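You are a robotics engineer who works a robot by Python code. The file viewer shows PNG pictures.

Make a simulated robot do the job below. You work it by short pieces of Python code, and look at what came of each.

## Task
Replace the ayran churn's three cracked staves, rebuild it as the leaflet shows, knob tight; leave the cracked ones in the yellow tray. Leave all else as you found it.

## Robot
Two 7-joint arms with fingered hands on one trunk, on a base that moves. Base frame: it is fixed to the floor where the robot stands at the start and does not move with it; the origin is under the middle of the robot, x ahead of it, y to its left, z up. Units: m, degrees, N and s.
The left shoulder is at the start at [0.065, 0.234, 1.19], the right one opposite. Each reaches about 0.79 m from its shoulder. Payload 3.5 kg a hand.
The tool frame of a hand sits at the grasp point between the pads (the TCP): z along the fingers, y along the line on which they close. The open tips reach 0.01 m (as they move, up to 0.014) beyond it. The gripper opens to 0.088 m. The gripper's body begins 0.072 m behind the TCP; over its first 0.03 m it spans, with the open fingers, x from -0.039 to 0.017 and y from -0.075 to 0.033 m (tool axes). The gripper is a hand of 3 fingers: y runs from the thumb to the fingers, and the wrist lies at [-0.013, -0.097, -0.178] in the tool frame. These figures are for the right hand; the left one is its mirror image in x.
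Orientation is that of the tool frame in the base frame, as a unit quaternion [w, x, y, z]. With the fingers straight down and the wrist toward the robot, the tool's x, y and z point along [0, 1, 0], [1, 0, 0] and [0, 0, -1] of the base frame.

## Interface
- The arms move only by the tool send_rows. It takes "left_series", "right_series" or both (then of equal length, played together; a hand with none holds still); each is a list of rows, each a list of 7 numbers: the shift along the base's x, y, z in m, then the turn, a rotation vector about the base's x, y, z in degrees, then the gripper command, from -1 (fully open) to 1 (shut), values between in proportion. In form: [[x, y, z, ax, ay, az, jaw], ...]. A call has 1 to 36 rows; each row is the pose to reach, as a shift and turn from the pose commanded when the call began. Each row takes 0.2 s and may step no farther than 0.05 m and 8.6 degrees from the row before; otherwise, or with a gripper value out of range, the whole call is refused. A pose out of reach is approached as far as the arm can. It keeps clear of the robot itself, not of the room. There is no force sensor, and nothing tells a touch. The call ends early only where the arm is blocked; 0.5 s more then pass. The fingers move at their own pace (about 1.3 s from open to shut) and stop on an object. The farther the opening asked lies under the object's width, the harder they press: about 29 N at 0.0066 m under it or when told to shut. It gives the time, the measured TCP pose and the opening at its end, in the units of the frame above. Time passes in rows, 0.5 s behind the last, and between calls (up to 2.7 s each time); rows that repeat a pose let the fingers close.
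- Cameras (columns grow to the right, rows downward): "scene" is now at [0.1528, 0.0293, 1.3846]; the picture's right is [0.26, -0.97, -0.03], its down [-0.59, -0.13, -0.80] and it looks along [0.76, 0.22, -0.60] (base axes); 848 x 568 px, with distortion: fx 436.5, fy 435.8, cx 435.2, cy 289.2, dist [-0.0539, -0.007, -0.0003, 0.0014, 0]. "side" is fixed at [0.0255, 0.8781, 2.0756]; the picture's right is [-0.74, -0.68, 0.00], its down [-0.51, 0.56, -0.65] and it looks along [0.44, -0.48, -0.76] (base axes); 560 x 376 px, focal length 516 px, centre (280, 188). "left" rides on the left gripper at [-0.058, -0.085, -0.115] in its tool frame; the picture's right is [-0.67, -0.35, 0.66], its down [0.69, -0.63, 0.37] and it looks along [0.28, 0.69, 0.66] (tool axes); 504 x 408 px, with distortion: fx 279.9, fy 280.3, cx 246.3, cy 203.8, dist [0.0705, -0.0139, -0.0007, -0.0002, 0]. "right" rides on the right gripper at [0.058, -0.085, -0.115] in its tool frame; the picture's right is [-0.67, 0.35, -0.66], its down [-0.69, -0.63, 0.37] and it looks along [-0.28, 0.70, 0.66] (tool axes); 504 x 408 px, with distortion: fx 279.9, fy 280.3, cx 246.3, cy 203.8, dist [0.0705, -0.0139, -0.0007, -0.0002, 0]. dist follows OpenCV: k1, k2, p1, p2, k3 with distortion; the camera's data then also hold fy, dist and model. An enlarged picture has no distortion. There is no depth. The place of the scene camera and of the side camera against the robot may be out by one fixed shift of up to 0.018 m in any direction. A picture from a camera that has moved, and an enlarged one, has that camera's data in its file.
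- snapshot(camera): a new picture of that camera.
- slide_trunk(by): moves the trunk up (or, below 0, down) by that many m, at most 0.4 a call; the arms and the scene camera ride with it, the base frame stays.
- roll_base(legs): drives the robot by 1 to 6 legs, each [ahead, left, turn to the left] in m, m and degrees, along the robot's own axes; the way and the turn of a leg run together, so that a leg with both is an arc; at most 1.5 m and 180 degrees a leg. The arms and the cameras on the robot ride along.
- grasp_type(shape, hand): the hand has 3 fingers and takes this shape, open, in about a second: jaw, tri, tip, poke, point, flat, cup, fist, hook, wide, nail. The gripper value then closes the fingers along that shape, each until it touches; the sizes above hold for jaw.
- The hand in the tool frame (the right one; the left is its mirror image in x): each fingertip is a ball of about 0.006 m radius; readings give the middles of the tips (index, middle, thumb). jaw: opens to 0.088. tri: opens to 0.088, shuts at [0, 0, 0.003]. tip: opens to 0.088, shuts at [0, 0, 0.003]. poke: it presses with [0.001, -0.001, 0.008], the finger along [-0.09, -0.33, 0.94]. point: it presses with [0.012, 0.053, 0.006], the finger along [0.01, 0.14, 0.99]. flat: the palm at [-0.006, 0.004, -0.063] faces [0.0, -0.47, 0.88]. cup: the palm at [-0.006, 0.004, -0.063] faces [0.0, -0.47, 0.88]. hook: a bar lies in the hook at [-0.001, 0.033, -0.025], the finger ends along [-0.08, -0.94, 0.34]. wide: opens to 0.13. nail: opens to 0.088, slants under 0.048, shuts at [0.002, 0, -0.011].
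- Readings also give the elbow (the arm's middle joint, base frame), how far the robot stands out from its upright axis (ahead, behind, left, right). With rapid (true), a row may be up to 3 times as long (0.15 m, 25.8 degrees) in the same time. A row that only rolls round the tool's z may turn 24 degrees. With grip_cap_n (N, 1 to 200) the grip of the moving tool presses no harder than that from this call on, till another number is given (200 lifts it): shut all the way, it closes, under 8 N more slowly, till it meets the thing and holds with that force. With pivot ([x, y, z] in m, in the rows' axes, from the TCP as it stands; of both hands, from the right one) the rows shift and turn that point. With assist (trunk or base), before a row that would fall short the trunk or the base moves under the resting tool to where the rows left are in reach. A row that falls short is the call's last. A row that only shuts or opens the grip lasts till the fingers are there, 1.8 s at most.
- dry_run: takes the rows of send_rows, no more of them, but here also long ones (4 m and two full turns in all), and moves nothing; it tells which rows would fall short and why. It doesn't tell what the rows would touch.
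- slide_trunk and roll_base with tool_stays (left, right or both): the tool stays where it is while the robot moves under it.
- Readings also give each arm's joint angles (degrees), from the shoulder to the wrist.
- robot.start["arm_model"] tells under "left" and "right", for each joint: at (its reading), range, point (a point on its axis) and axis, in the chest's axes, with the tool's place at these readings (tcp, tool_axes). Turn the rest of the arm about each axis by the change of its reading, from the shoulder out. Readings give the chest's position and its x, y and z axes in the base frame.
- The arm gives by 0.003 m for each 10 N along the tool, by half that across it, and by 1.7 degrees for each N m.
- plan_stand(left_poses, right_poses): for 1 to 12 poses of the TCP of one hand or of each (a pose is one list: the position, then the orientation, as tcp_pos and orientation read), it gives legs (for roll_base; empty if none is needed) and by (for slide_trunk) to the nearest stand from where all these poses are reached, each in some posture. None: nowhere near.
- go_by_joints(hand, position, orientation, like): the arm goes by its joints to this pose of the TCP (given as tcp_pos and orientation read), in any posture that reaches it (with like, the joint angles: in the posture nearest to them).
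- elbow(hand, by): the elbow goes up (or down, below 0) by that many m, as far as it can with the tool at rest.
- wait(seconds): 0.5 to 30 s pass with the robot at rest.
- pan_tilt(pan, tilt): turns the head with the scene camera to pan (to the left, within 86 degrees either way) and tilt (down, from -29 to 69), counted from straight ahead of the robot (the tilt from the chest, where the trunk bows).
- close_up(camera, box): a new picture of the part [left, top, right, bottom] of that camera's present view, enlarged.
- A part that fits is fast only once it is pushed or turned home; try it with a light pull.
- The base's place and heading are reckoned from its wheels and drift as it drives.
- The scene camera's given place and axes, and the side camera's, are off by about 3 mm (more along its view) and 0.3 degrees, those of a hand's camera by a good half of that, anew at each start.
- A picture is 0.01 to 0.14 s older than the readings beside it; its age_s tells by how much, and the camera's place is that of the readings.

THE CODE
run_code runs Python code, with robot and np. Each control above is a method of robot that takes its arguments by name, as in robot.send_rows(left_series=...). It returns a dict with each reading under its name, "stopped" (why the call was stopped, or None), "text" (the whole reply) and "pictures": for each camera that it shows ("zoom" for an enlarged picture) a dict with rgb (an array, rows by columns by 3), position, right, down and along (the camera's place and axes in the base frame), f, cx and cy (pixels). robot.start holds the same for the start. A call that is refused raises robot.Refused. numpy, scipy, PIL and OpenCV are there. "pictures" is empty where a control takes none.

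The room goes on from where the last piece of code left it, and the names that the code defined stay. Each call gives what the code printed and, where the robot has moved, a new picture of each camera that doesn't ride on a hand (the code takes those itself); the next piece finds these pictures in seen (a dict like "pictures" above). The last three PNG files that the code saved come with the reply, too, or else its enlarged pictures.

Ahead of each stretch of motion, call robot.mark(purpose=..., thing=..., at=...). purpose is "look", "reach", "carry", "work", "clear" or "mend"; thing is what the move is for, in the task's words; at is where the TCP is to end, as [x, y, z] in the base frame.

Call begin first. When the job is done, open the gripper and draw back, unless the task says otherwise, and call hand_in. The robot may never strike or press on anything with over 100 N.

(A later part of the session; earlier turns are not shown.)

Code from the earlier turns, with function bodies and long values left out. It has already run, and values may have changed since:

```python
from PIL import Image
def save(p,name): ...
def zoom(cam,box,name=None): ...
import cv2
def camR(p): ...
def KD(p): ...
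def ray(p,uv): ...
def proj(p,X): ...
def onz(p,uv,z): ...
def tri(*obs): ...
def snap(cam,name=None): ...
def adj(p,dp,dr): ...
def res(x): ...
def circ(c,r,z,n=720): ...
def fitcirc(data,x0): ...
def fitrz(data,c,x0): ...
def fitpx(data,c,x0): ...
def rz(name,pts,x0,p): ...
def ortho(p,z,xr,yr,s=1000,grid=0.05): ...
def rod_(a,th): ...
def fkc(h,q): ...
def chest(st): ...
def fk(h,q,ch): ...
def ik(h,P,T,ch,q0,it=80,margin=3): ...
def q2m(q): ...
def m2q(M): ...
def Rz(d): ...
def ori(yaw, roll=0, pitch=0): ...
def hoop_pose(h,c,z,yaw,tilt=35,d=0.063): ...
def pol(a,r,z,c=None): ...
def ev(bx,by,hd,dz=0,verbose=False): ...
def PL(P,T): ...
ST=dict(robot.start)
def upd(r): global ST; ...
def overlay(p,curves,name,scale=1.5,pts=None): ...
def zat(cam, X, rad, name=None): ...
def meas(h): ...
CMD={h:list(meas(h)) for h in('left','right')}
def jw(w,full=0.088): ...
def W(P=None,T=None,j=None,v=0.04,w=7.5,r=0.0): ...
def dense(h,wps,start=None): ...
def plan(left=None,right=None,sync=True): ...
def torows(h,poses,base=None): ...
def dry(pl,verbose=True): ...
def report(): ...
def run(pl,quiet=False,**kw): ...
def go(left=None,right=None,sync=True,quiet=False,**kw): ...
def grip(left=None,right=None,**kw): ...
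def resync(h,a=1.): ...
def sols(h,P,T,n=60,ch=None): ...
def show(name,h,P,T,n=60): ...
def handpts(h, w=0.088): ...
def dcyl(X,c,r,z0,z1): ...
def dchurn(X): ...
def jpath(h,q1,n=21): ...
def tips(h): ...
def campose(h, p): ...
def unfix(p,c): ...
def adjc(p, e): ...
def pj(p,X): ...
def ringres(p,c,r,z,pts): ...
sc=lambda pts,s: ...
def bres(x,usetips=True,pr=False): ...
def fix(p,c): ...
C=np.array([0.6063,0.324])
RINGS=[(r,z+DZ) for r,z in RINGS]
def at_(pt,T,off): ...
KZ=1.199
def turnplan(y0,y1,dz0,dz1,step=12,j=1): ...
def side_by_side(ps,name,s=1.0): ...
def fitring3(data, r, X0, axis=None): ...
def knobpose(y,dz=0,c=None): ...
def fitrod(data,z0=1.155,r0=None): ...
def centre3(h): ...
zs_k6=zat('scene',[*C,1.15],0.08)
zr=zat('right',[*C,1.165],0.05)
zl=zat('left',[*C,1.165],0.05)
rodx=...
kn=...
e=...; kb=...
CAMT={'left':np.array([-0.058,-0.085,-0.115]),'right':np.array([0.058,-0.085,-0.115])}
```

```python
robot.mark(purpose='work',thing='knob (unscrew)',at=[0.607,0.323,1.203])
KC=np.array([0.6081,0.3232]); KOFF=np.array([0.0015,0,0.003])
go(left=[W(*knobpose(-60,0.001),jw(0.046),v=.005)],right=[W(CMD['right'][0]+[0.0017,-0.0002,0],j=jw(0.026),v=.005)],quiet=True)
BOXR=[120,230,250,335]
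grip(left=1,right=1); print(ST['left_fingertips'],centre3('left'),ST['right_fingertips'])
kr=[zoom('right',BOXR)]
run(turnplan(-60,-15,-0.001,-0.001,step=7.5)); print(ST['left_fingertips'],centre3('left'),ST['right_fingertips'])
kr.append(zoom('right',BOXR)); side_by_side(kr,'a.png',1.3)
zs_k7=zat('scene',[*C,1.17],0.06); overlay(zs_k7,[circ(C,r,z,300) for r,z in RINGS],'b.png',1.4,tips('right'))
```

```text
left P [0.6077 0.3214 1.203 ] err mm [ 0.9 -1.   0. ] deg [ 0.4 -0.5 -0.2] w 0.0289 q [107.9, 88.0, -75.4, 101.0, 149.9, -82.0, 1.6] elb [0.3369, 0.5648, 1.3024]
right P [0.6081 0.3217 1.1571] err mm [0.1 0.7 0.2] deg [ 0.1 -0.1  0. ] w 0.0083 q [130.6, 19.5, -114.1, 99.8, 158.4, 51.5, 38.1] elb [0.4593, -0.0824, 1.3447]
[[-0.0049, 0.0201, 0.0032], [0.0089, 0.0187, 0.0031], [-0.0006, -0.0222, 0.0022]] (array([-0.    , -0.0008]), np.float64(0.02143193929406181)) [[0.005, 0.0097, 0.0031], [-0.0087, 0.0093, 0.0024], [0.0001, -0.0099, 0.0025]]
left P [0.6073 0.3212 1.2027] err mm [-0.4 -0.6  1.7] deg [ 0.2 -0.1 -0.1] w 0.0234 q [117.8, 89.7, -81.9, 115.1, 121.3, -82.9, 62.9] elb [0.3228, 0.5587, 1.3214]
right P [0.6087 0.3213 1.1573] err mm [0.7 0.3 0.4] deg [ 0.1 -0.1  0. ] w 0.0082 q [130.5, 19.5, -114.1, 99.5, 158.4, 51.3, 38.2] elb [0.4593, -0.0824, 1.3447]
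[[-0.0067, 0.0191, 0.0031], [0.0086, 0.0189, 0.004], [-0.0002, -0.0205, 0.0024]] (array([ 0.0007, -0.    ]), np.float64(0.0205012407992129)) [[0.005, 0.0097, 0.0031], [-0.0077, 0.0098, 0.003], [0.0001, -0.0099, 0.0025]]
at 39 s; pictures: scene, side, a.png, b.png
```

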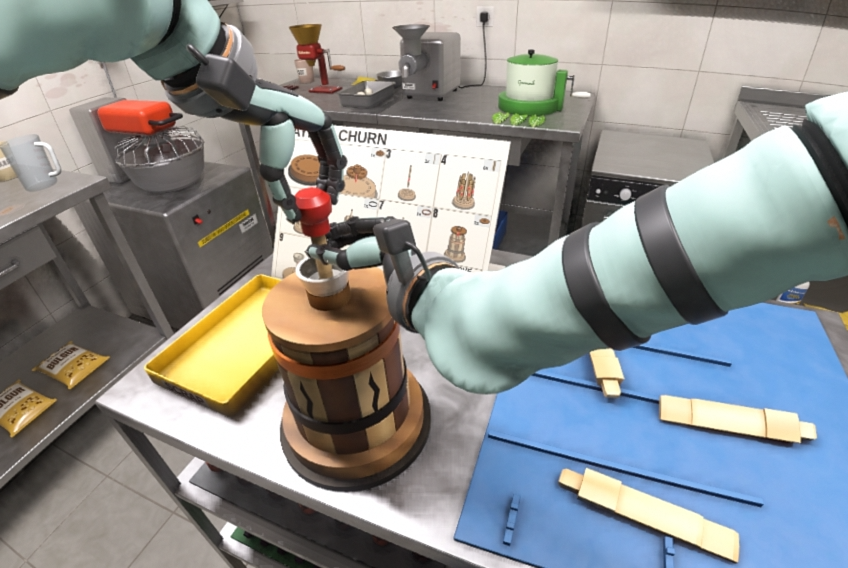

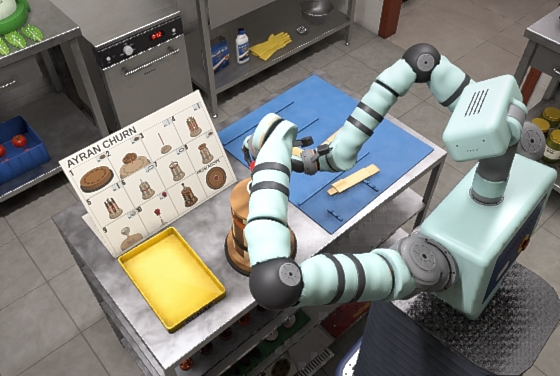

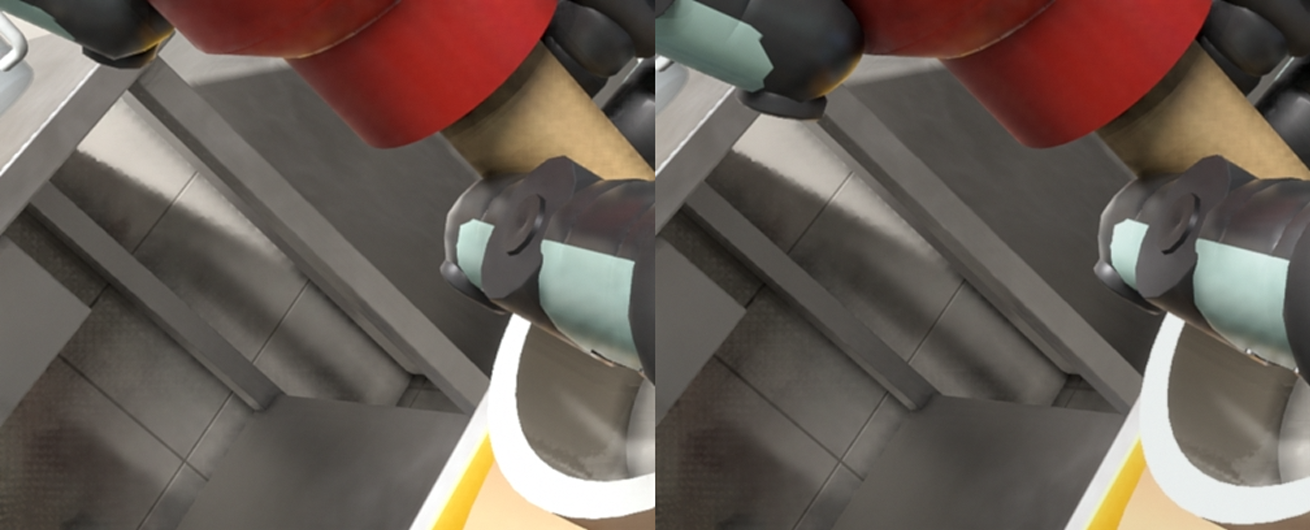

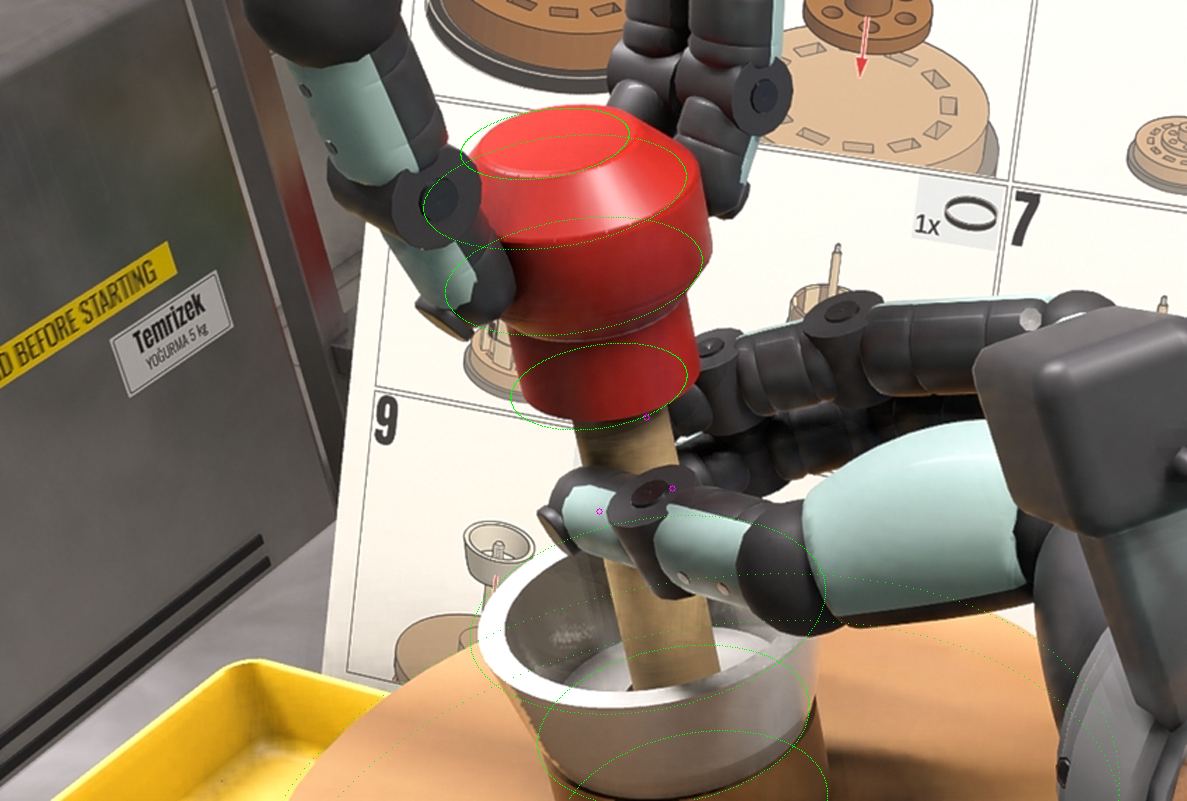

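```python
def enh(p,box,s=4,sig=(1.2,8),gain=12):
    g=np.asarray(p['rgb']).astype('float32').mean(2); g=np.log(g+5)
    h=cv2.GaussianBlur(g,(0,0),sig[0])-cv2.GaussianBlur(g,(0,0),sig[1])
    return cv2.resize(np.clip(128+h[box[1]:box[3],box[0]:box[2]]*gain*200,0,255).astype('uint8'),None,fx=s,fy=s,interpolation=cv2.INTER_CUBIC)
Image.fromarray(np.concatenate([enh(k,[230,0,504,160],2.5) for k in kr],1)).save('a.png')
a,b=[np.asarray(k['rgb']).astype('float32') for k in kr]
Image.fromarray(cv2.resize(np.clip(128+3*(b-a),0,255).astype('uint8'),None,fx=2,fy=2)).save('b.png')
print({k:v for k,v in kr[0].items() if k!='rgb'})
```

```text
{'position': array([0.5222, 0.2144, 1.2302]), 'right': array([ 0.3493, -0.7432, -0.5706]), 'down': array([-0.6289,  0.2654, -0.7307]), 'along': array([ 0.6946,  0.6141, -0.3748]), 'f': 1099.9, 'cx': 489.5, 'cy': -100.7, 'age_s': 0.041}
at 39 s; pictures: a.png, b.png
```

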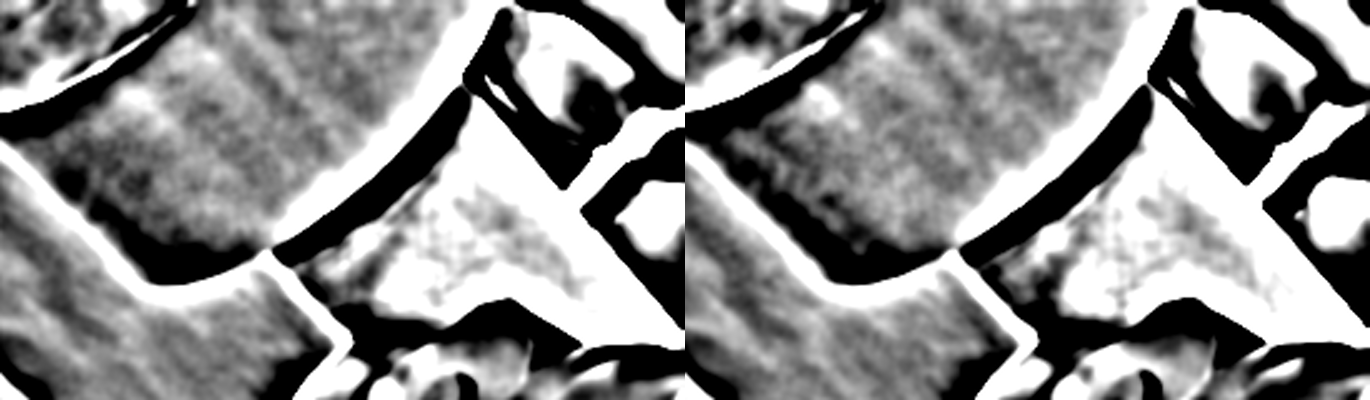

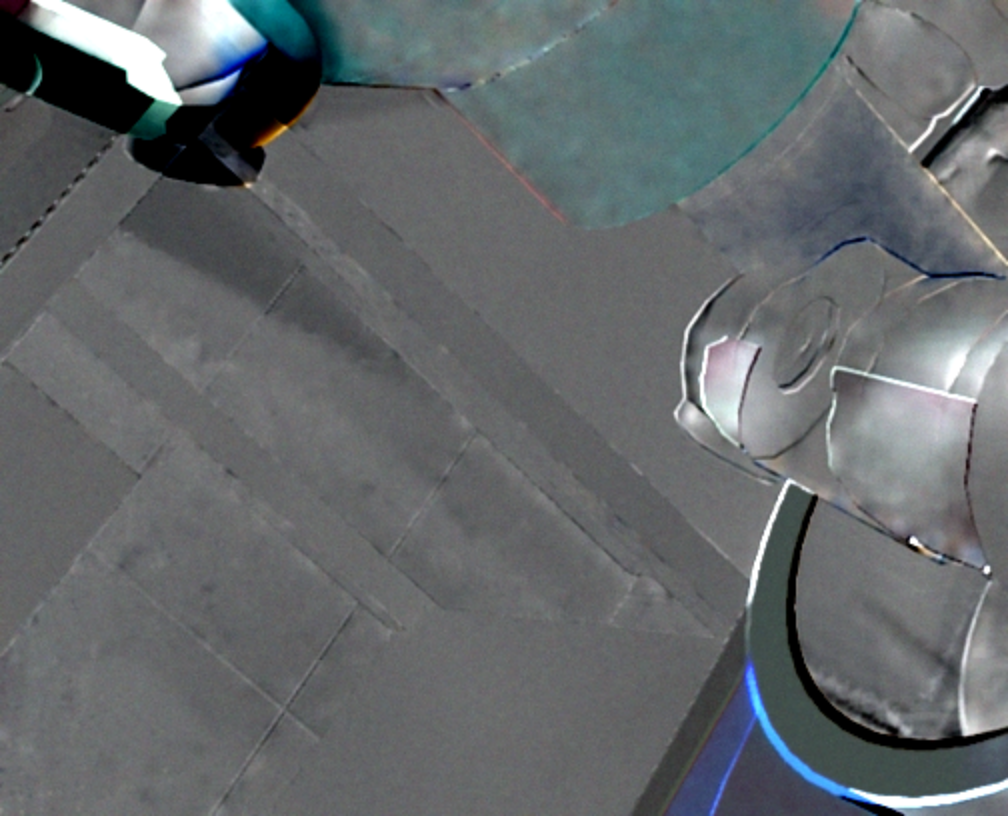

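```python
run(turnplan(-15,75,0.001,0.002,step=7.5)); print(ST['left_fingertips'],centre3('left'),ST['right_fingertips'])
kr.append(zoom('right',BOXR)); side_by_side(kr[1:],'a.png',1.3)
Image.fromarray(np.concatenate([enh(k,[230,0,504,160],2.5,(1,4),10) for k in kr[1:]],1)).save('b.png')
zs_k8=zat('scene',[*C,1.17],0.06); overlay(zs_k8,[circ(C,r,z,300) for r,z in RINGS],'c.png',1.4,tips('right'))
```

```text
left P [0.6085 0.3221 1.2026] err mm [-1.  -0.7 -1.4] deg [-0.3  0.3 -0.3] w 0.0232 q [147.1, 60.1, -121.2, 100.8, 149.1, -122.9, 167.0] elb [0.3648, 0.4309, 1.4238]
right P [0.6099 0.3214 1.157 ] err mm [1.9 0.4 0.1] deg [ 0.1 -0.2  0.1] w 0.0082 q [130.6, 19.4, -114.1, 99.5, 158.5, 51.3, 38.2] elb [0.4571, -0.0796, 1.3478]
[[-0.0051, 0.0198, 0.0033], [0.0107, 0.0176, 0.0043], [-0.0007, -0.0215, 0.0033]] (array([ 0.0001, -0.0005]), np.float64(0.020988159612197136)) [[0.0059, 0.0089, 0.0028], [-0.0077, 0.0098, 0.003], [0.0013, -0.0103, 0.0019]]
at 42 s; pictures: scene, side, a.png, b.png, c.png
```

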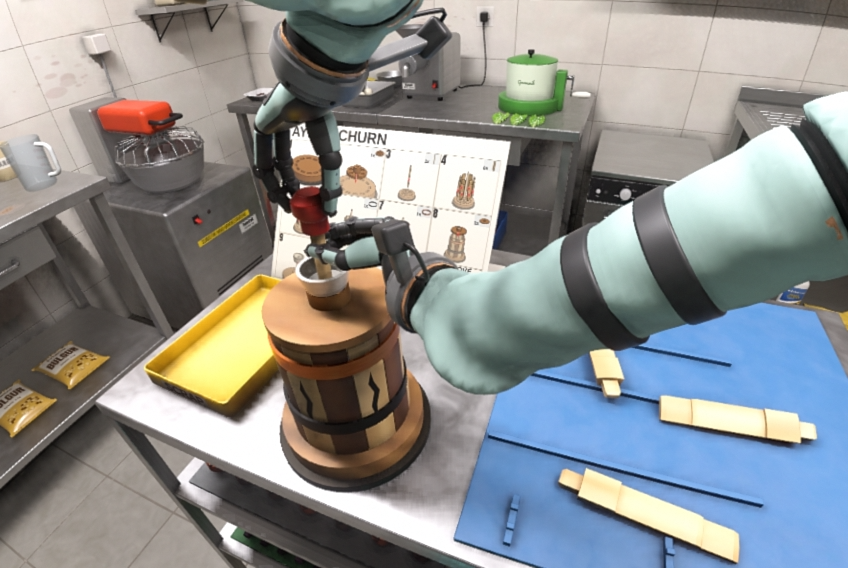

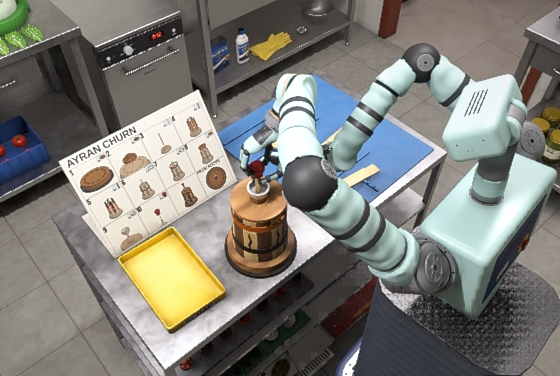

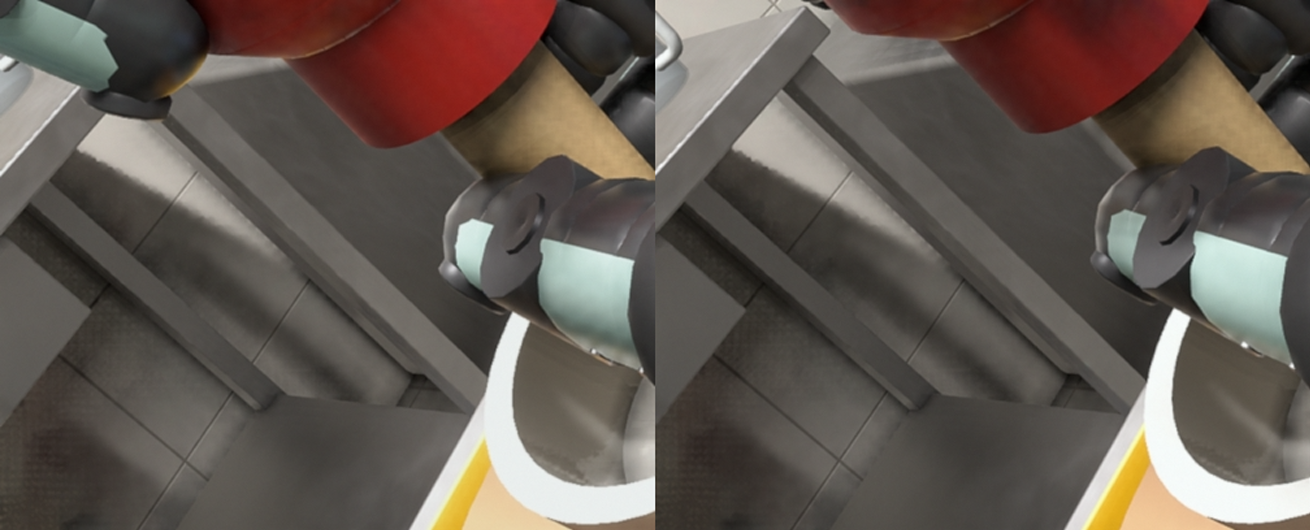

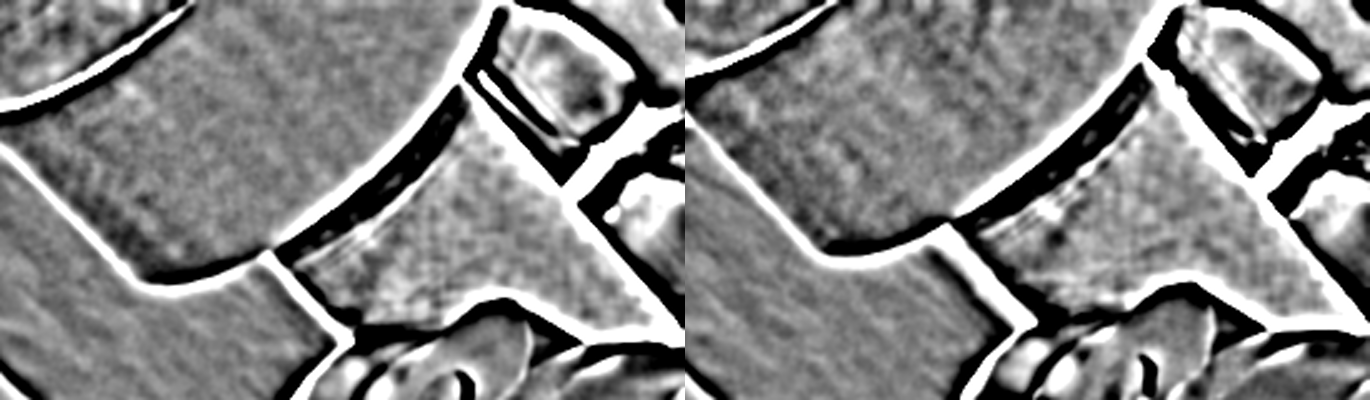

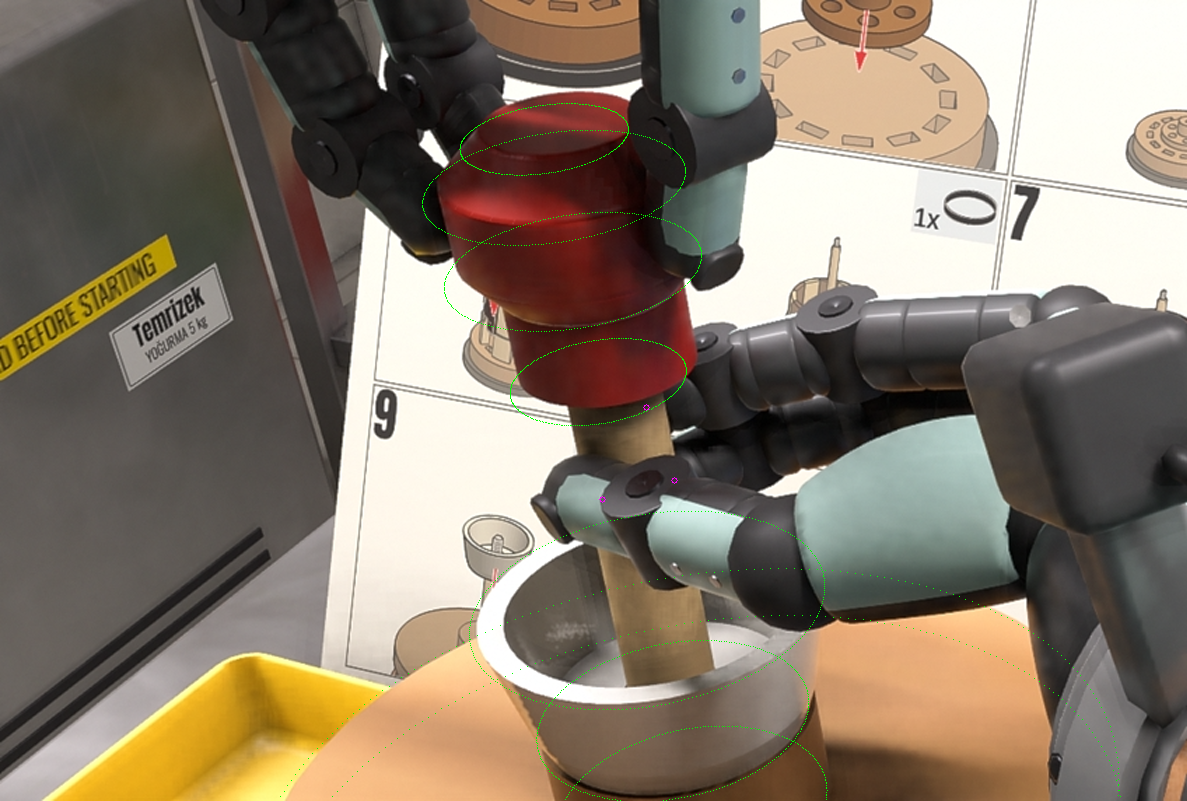

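```python
KP=np.array([0.6070,0.3226])
def kpose(y,dz): return np.r_[KP,KZ+0.003+dz],ori(y)
def swing(y0,y1,dz):
    # open, roll back round the tool's z
    j=jw(0.047); P=kpose(y0,dz)[0]; n=int(np.ceil(abs(y1-y0)/18))
    grip(left=j,quiet=True)
    run({'left':[(P,ori(y0),j)]+[(P,ori(y0+(y1-y0)*(i+1)/n),j) for i in range(n)]},quiet=True)
def stroke(y0,y1,dz0,dz1,step=8.4,**kw):
    n=int(np.ceil(abs(y1-y0)/step))
    grip(left=1,quiet=True,**kw); print('grip',centre3('left'),ST['left_width'],'right',ST['right_width'])
    run({'left':[kpose(y0+(y1-y0)*(i+1)/n,dz0+(dz1-dz0)*(i+1)/n)+(1,) for i in range(n)]}); print('end',centre3('left'),ST['right_fingertips'])
swing(75,-60,0.002); report()
k_open=zoom('right',BOXR)
stroke(-60,75,0.002,0.0035)
kr.append(zoom('right',BOXR)); side_by_side([kr[1],k_open,kr[-1]],'a.png',1.0)
zs_k9=zat('scene',[*C,1.17],0.06); overlay(zs_k9,[circ(C,r,z,300) for r,z in RINGS],'c.png',1.4,tips('right'))
```

```text
left P [0.6057 0.324  1.202 ] err mm [-1.3  1.4 -2. ] deg [-0.  -0.4 -0.3] w 0.0466 q [106.2, 88.3, -73.3, 101.1, 150.1, -82.6, 1.9] elb [0.3349, 0.5632, 1.2994]
right P [0.6102 0.3214 1.1573] err mm [2.2 0.4 0.4] deg [ 0.1 -0.1  0. ] w 0.0082 q [130.6, 19.5, -114.1, 99.6, 158.4, 51.4, 38.2] elb [0.4595, -0.0803, 1.3471]
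grip (array([0.0022, 0.0034]), np.float64(0.020923060581295193)) 0.0321 right 0.0082
left P [0.6052 0.322  1.205 ] err mm [-1.8 -0.6 -0.5] deg [0.  0.3 0.2] w 0.0266 q [146.5, 60.4, -120.2, 101.1, 149.7, -124.4, 168.7] elb [0.3669, 0.4325, 1.4225]
right P [0.6068 0.3232 1.1573] err mm [-1.2  2.2  0.4] deg [ 0.1 -0.3  0.2] w 0.0076 q [130.4, 19.0, -114.1, 99.2, 158.4, 51.3, 38.2] elb [0.4592, -0.0764, 1.3462]
end (array([0.0026, 0.0025]), np.float64(0.021167547763287414)) [[0.0046, 0.0095, 0.0024], [-0.0077, 0.0098, 0.003], [0.0013, -0.0103, 0.0019]]
at 50 s; pictures: scene, side, a.png, c.png
```

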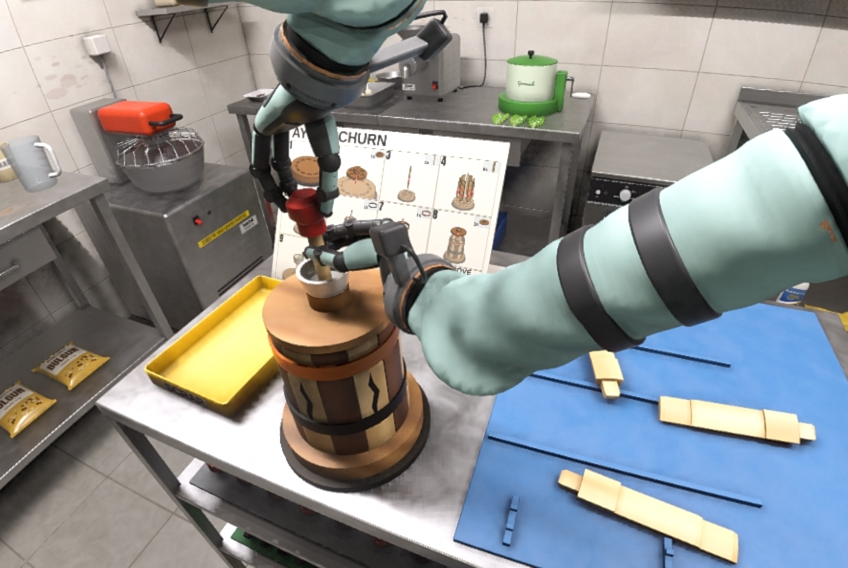

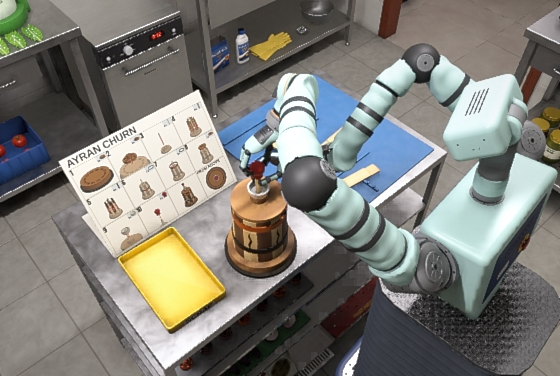

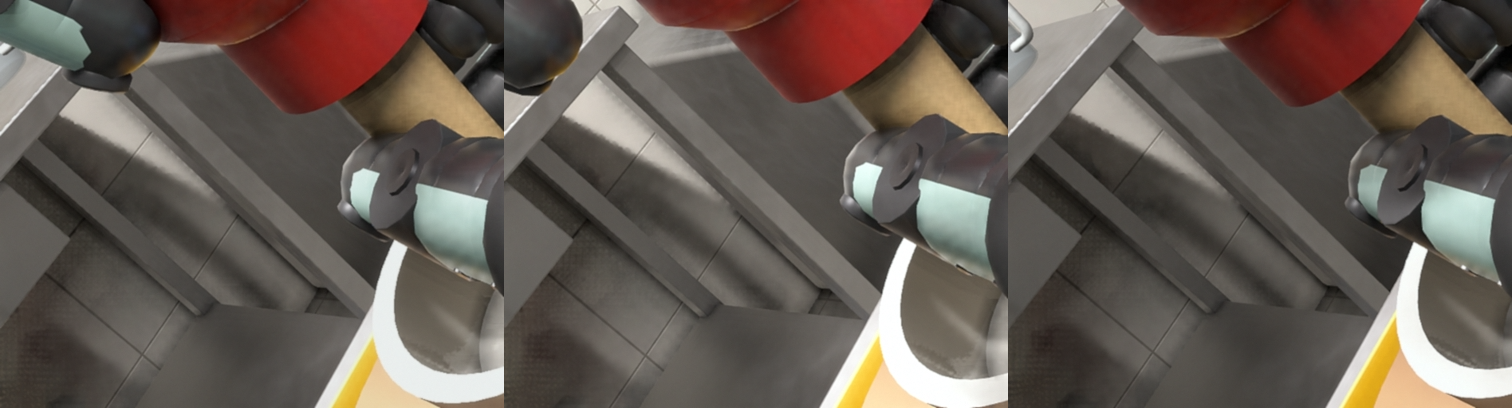

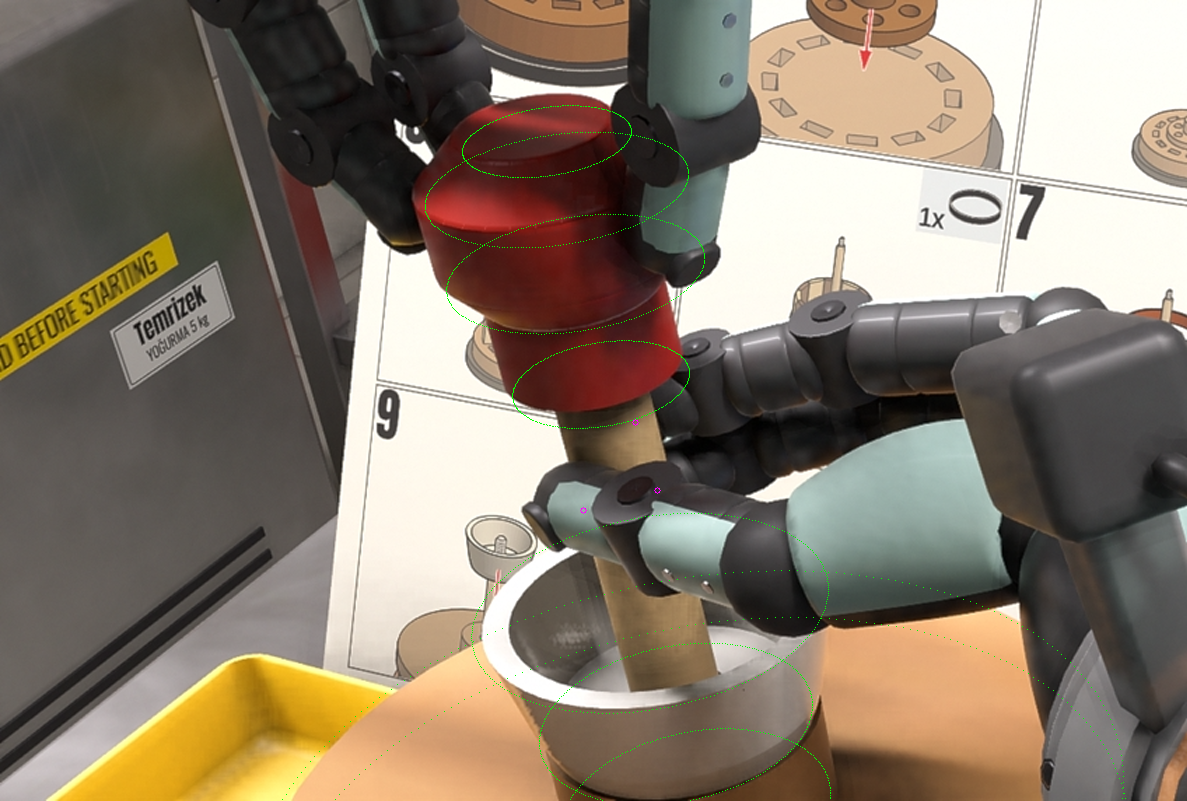

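```python
def swing(y0,y1,dz,err=np.array([-0.0013,0.0014])):
    j=jw(0.049); grip(left=j,quiet=True)
    k=meas('right')[0][:2]+[-0.0009,0.0006]
    P=np.r_[k-(ori(y1)@[0.001,0,0])[:2]-err,KZ+0.003+dz]; n=int(np.ceil(abs(y1-y0)/18))
    run({'left':[(P,ori(y0),j)]+[(P,ori(y0+(y1-y0)*(i+1)/n),j) for i in range(n)]},quiet=True)
def stroke(y0,y1,rise,step=8.4,**kw):
    n=int(np.ceil(abs(y1-y0)/step))
    grip(left=1,quiet=True,**kw); c,rad=centre3('left'); print('grip',c,rad,ST['left_width'],'right',ST['right_width'])
    if np.abs(c).max()>0.006 or ST['right_width']<0.004: raise RuntimeError('bad grip')
    c=np.r_[c*0.85,0]; pv=CMD['left'][0]+CMD['left'][1]@c; out=[]
    for i in range(n):
        T=ori(y0+(y1-y0)*(i+1)/n); out.append((pv-T@c+[0,0,rise*(i+1)/n],T,1))
    run({'left':out}); print('end',centre3('left'),ST['right_fingertips'])
swing(75,-60,0.0035); k_open=zoom('right',BOXR)
stroke(-60,75,0.0015)
kr.append(zoom('right',BOXR)); side_by_side([kr[1],k_open,kr[-1]],'a.png',1.0)
zs_k9=zat('scene',[*C,1.17],0.06); overlay(zs_k9,[circ(C,r,z,300) for r,z in RINGS],'c.png',1.4,tips('right'))
```

```text
grip [0.0025 0.0045] 0.020492463920602375 0.0283 right 0.0073
left P [0.6101 0.3136 1.2063] err mm [-1.8 -0.  -0.7] deg [-0.5  0.3 -0.2] w 0.0254 q [146.6, 58.6, -119.9, 99.5, 150.5, -124.0, 168.2] elb [0.3703, 0.4259, 1.4224]
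right P [0.606  0.3262 1.157 ] err mm [-2.   5.2  0.1] deg [ 0.1 -0.   0.2] w 0.0032 q [130.6, 18.9, -113.9, 99.0, 158.7, 51.1, 38.2] elb [0.4586, -0.0778, 1.3442]
end (array([0.0037, 0.0015]), np.float64(0.020627165395451365)) [[0.0049, 0.0036, 0.0015], [-0.009, 0.0025, 0.0015], [0.0016, -0.0037, -0.0003]]
at 60 s; pictures: scene, side, a.png, c.png
```

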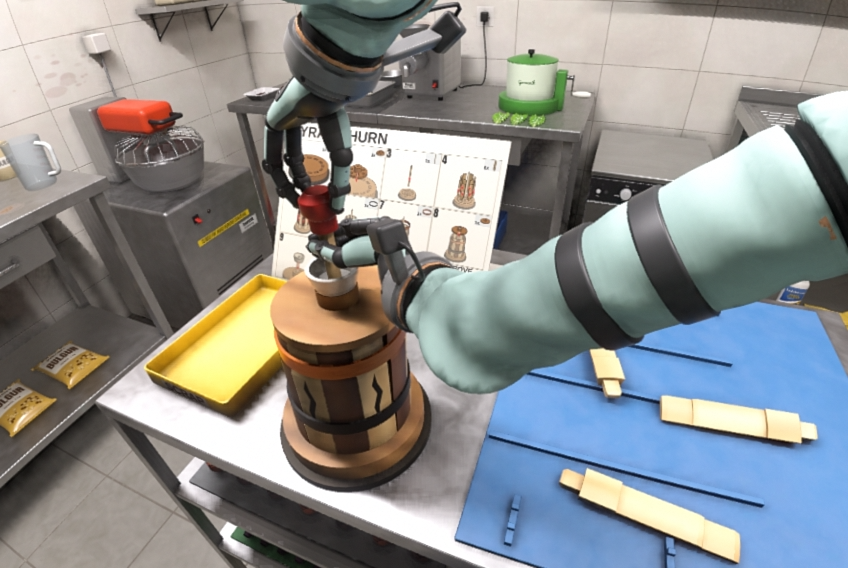

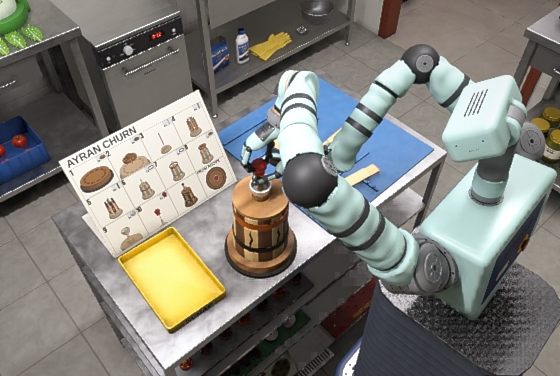

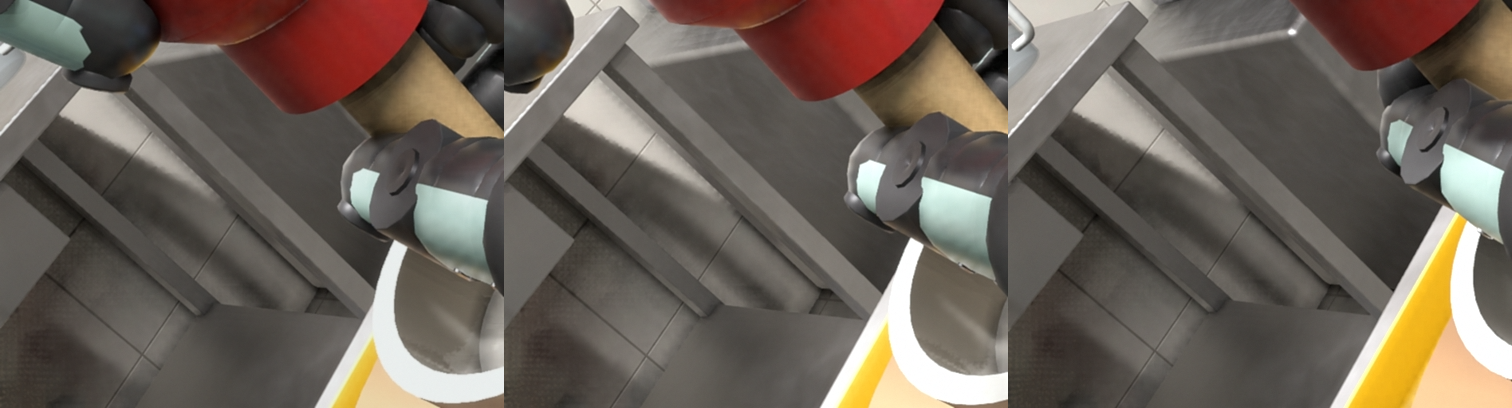

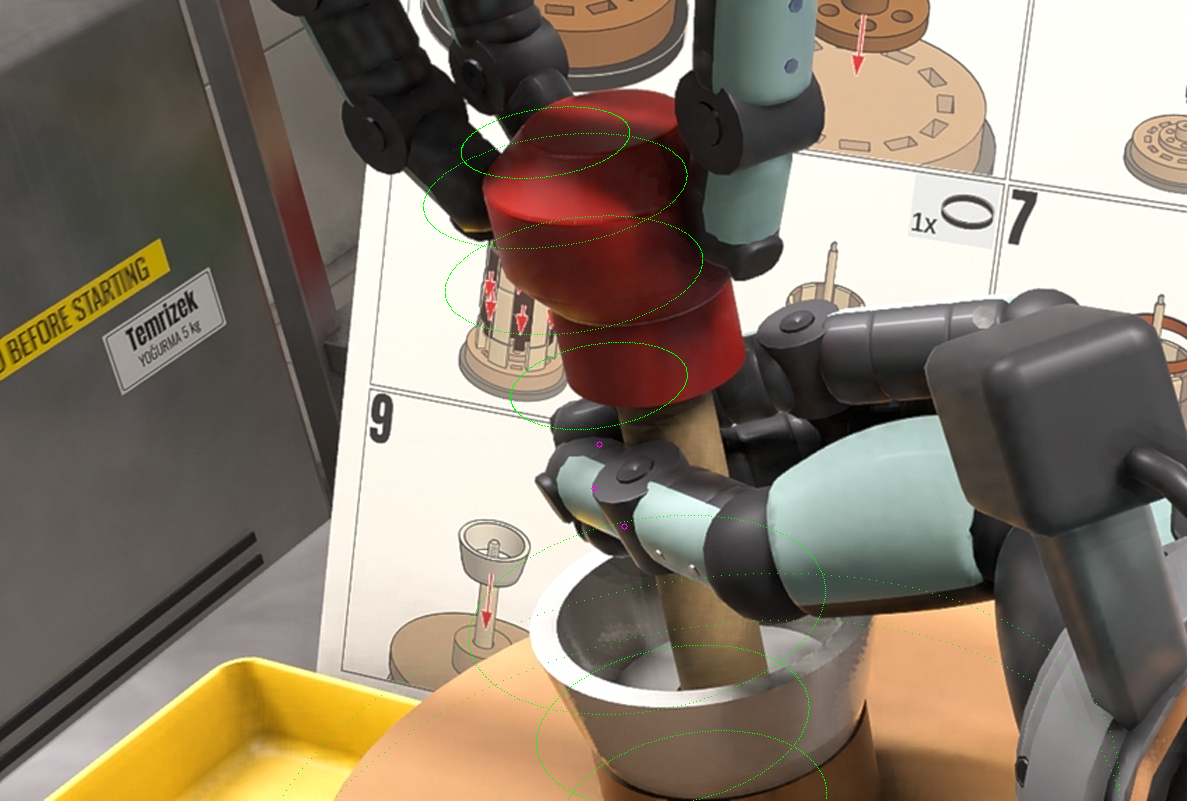

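```python
robot.mark(purpose='mend',thing='churn rod (stand it upright)',at=[0.610,0.321,1.206])
go(left=[W(CMD['left'][0]+[0.0005,0.007,-0.001],v=.003)],right=[W(j=jw(0.034))]); print(centre3('left'))
zs_k6=zat('scene',[*C,1.17],0.06); overlay(zs_k6,[circ(C,r,z,300) for r,z in RINGS],'a.png',1.4,tips('right'))
zr=zat('right',[*C,1.17],0.04); overlay(zr,[circ(C,r,z,300) for r,z in RINGS],'b.png',2,tips('right'))
zl=zat('left',[*C,1.17],0.05); overlay(zl,[circ(C,r,z,300) for r,z in RINGS],'c.png',2,tips('right'))
```

```text
left P [0.6126 0.3192 1.2071] err mm [ 0.2 -1.4  1.1] deg [-0.4  0.5 -0.2] w 0.0258 q [146.2, 59.6, -120.1, 99.3, 149.7, -124.2, 167.2] elb [0.3686, 0.4318, 1.421]
right P [0.6085 0.3203 1.1581] err mm [ 0.5 -0.7  1.2] deg [ 0.2 -0.1  0. ] w 0.0257 q [130.5, 19.4, -114.1, 99.4, 158.4, 51.3, 38.2] elb [0.458, -0.0823, 1.3475]
(array([0.0015, 0.0019]), np.float64(0.02156875931796831))
at 62 s; pictures: scene, side, a.png, b.png, c.png
```

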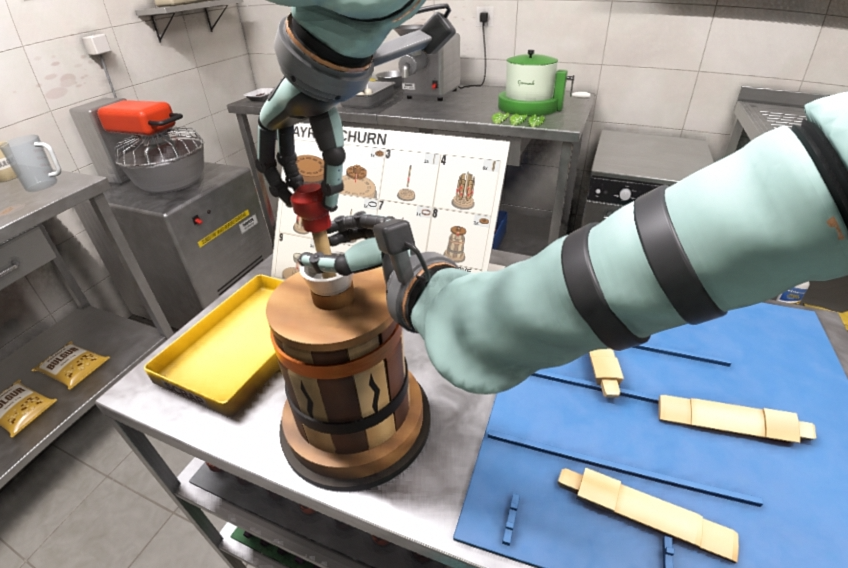

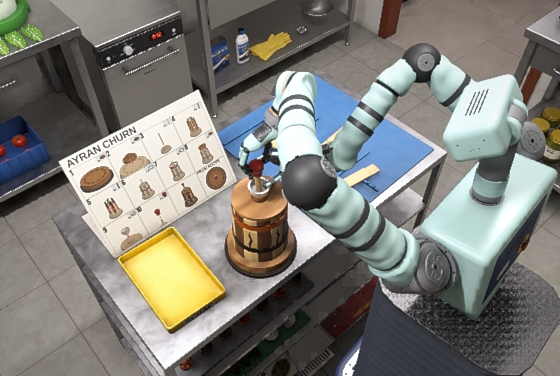

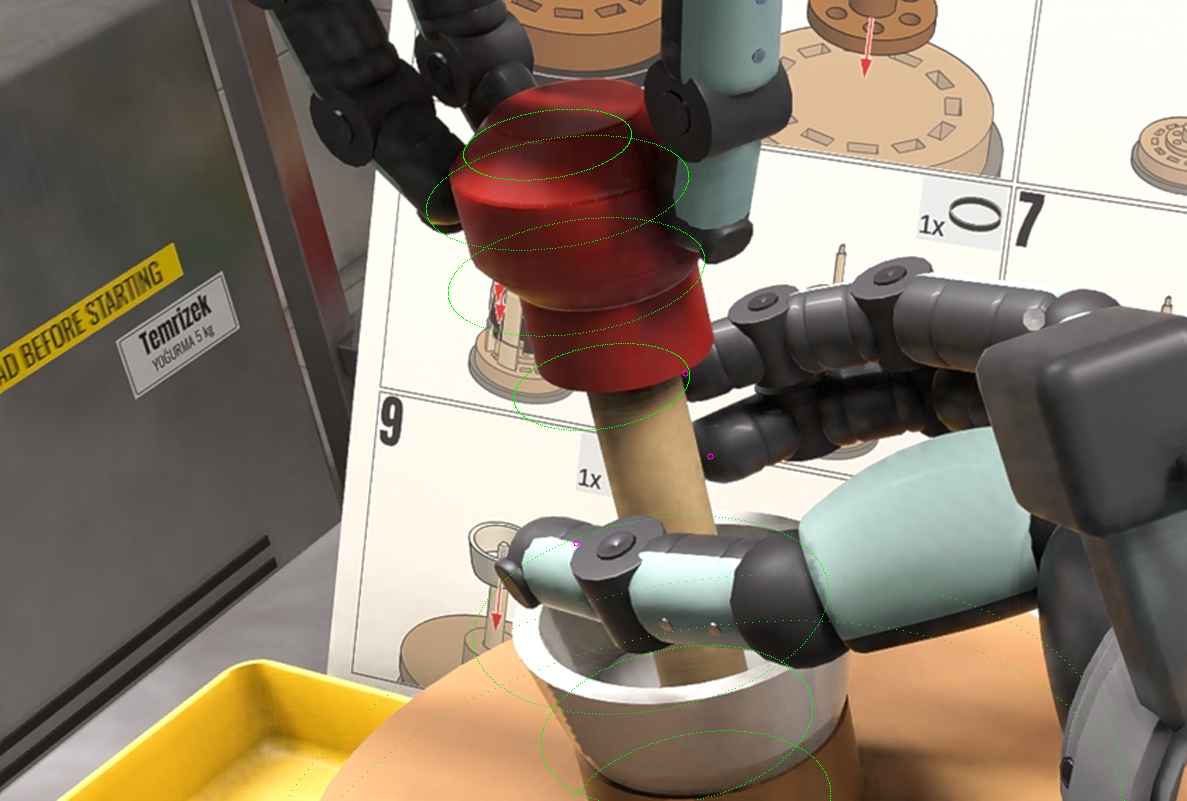

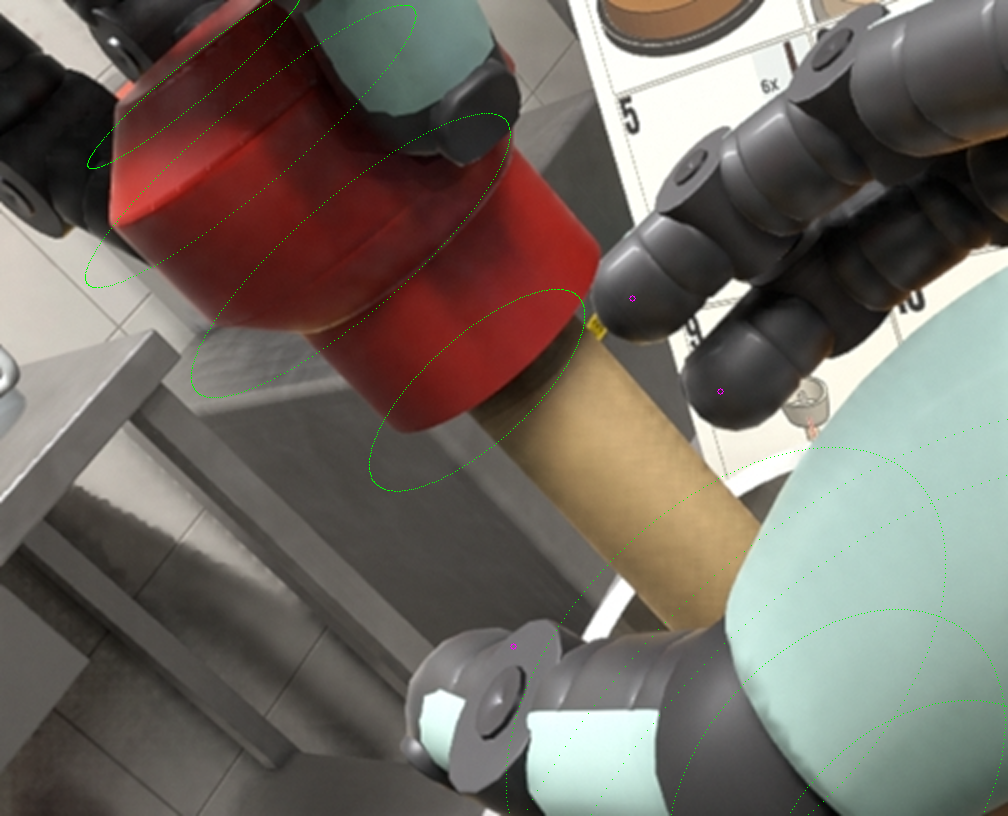

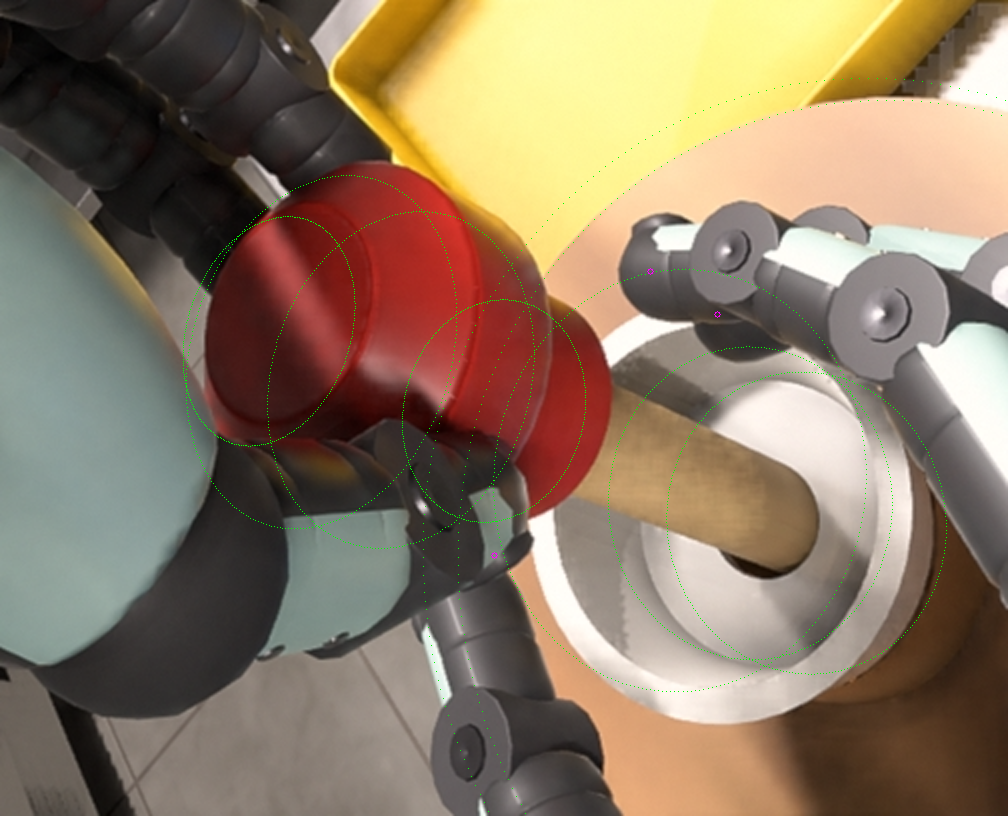

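```python
robot.mark(purpose='work',thing='knob (light pull, to see if it is off the thread)',at=[0.608,0.321,1.212])
BOX2=[170,195,290,292]
t0=zoom('right',BOX2); t0s=zat('scene',[*C,1.165],0.04)
go(left=[W(CMD['left'][0]+[-0.0035,0.001,0.006],v=.003)]); print(centre3('left'))
t1=zoom('right',BOX2); side_by_side([t0,t1],'a.png',1.4)
t1s=zat('scene',[*C,1.165],0.04); side_by_side([t0s,t1s],'b.png',0.9)
Image.fromarray(np.concatenate([enh(k,[100,100,400,400],2.3,(1.2,5),12) for k in (t0,t1)],1)).save('c.png')
```

```text
left P [0.6072 0.3223 1.2105] err mm [-1.7  0.7 -1.5] deg [-0.2  0.4 -0.2] w 0.0259 q [147.5, 60.1, -120.7, 100.0, 150.5, -124.8, 167.4] elb [0.3649, 0.4328, 1.4243]
right P [0.6087 0.3205 1.158 ] err mm [ 0.7 -0.5  1.1] deg [ 0.1 -0.1  0. ] w 0.0357 q [130.6, 19.4, -114.1, 99.5, 158.5, 51.3, 38.2] elb [0.458, -0.0823, 1.3475]
(array([-0.0007,  0.002 ]), np.float64(0.021201443015602235))
at 63 s; pictures: scene, side, a.png, b.png, c.png
```

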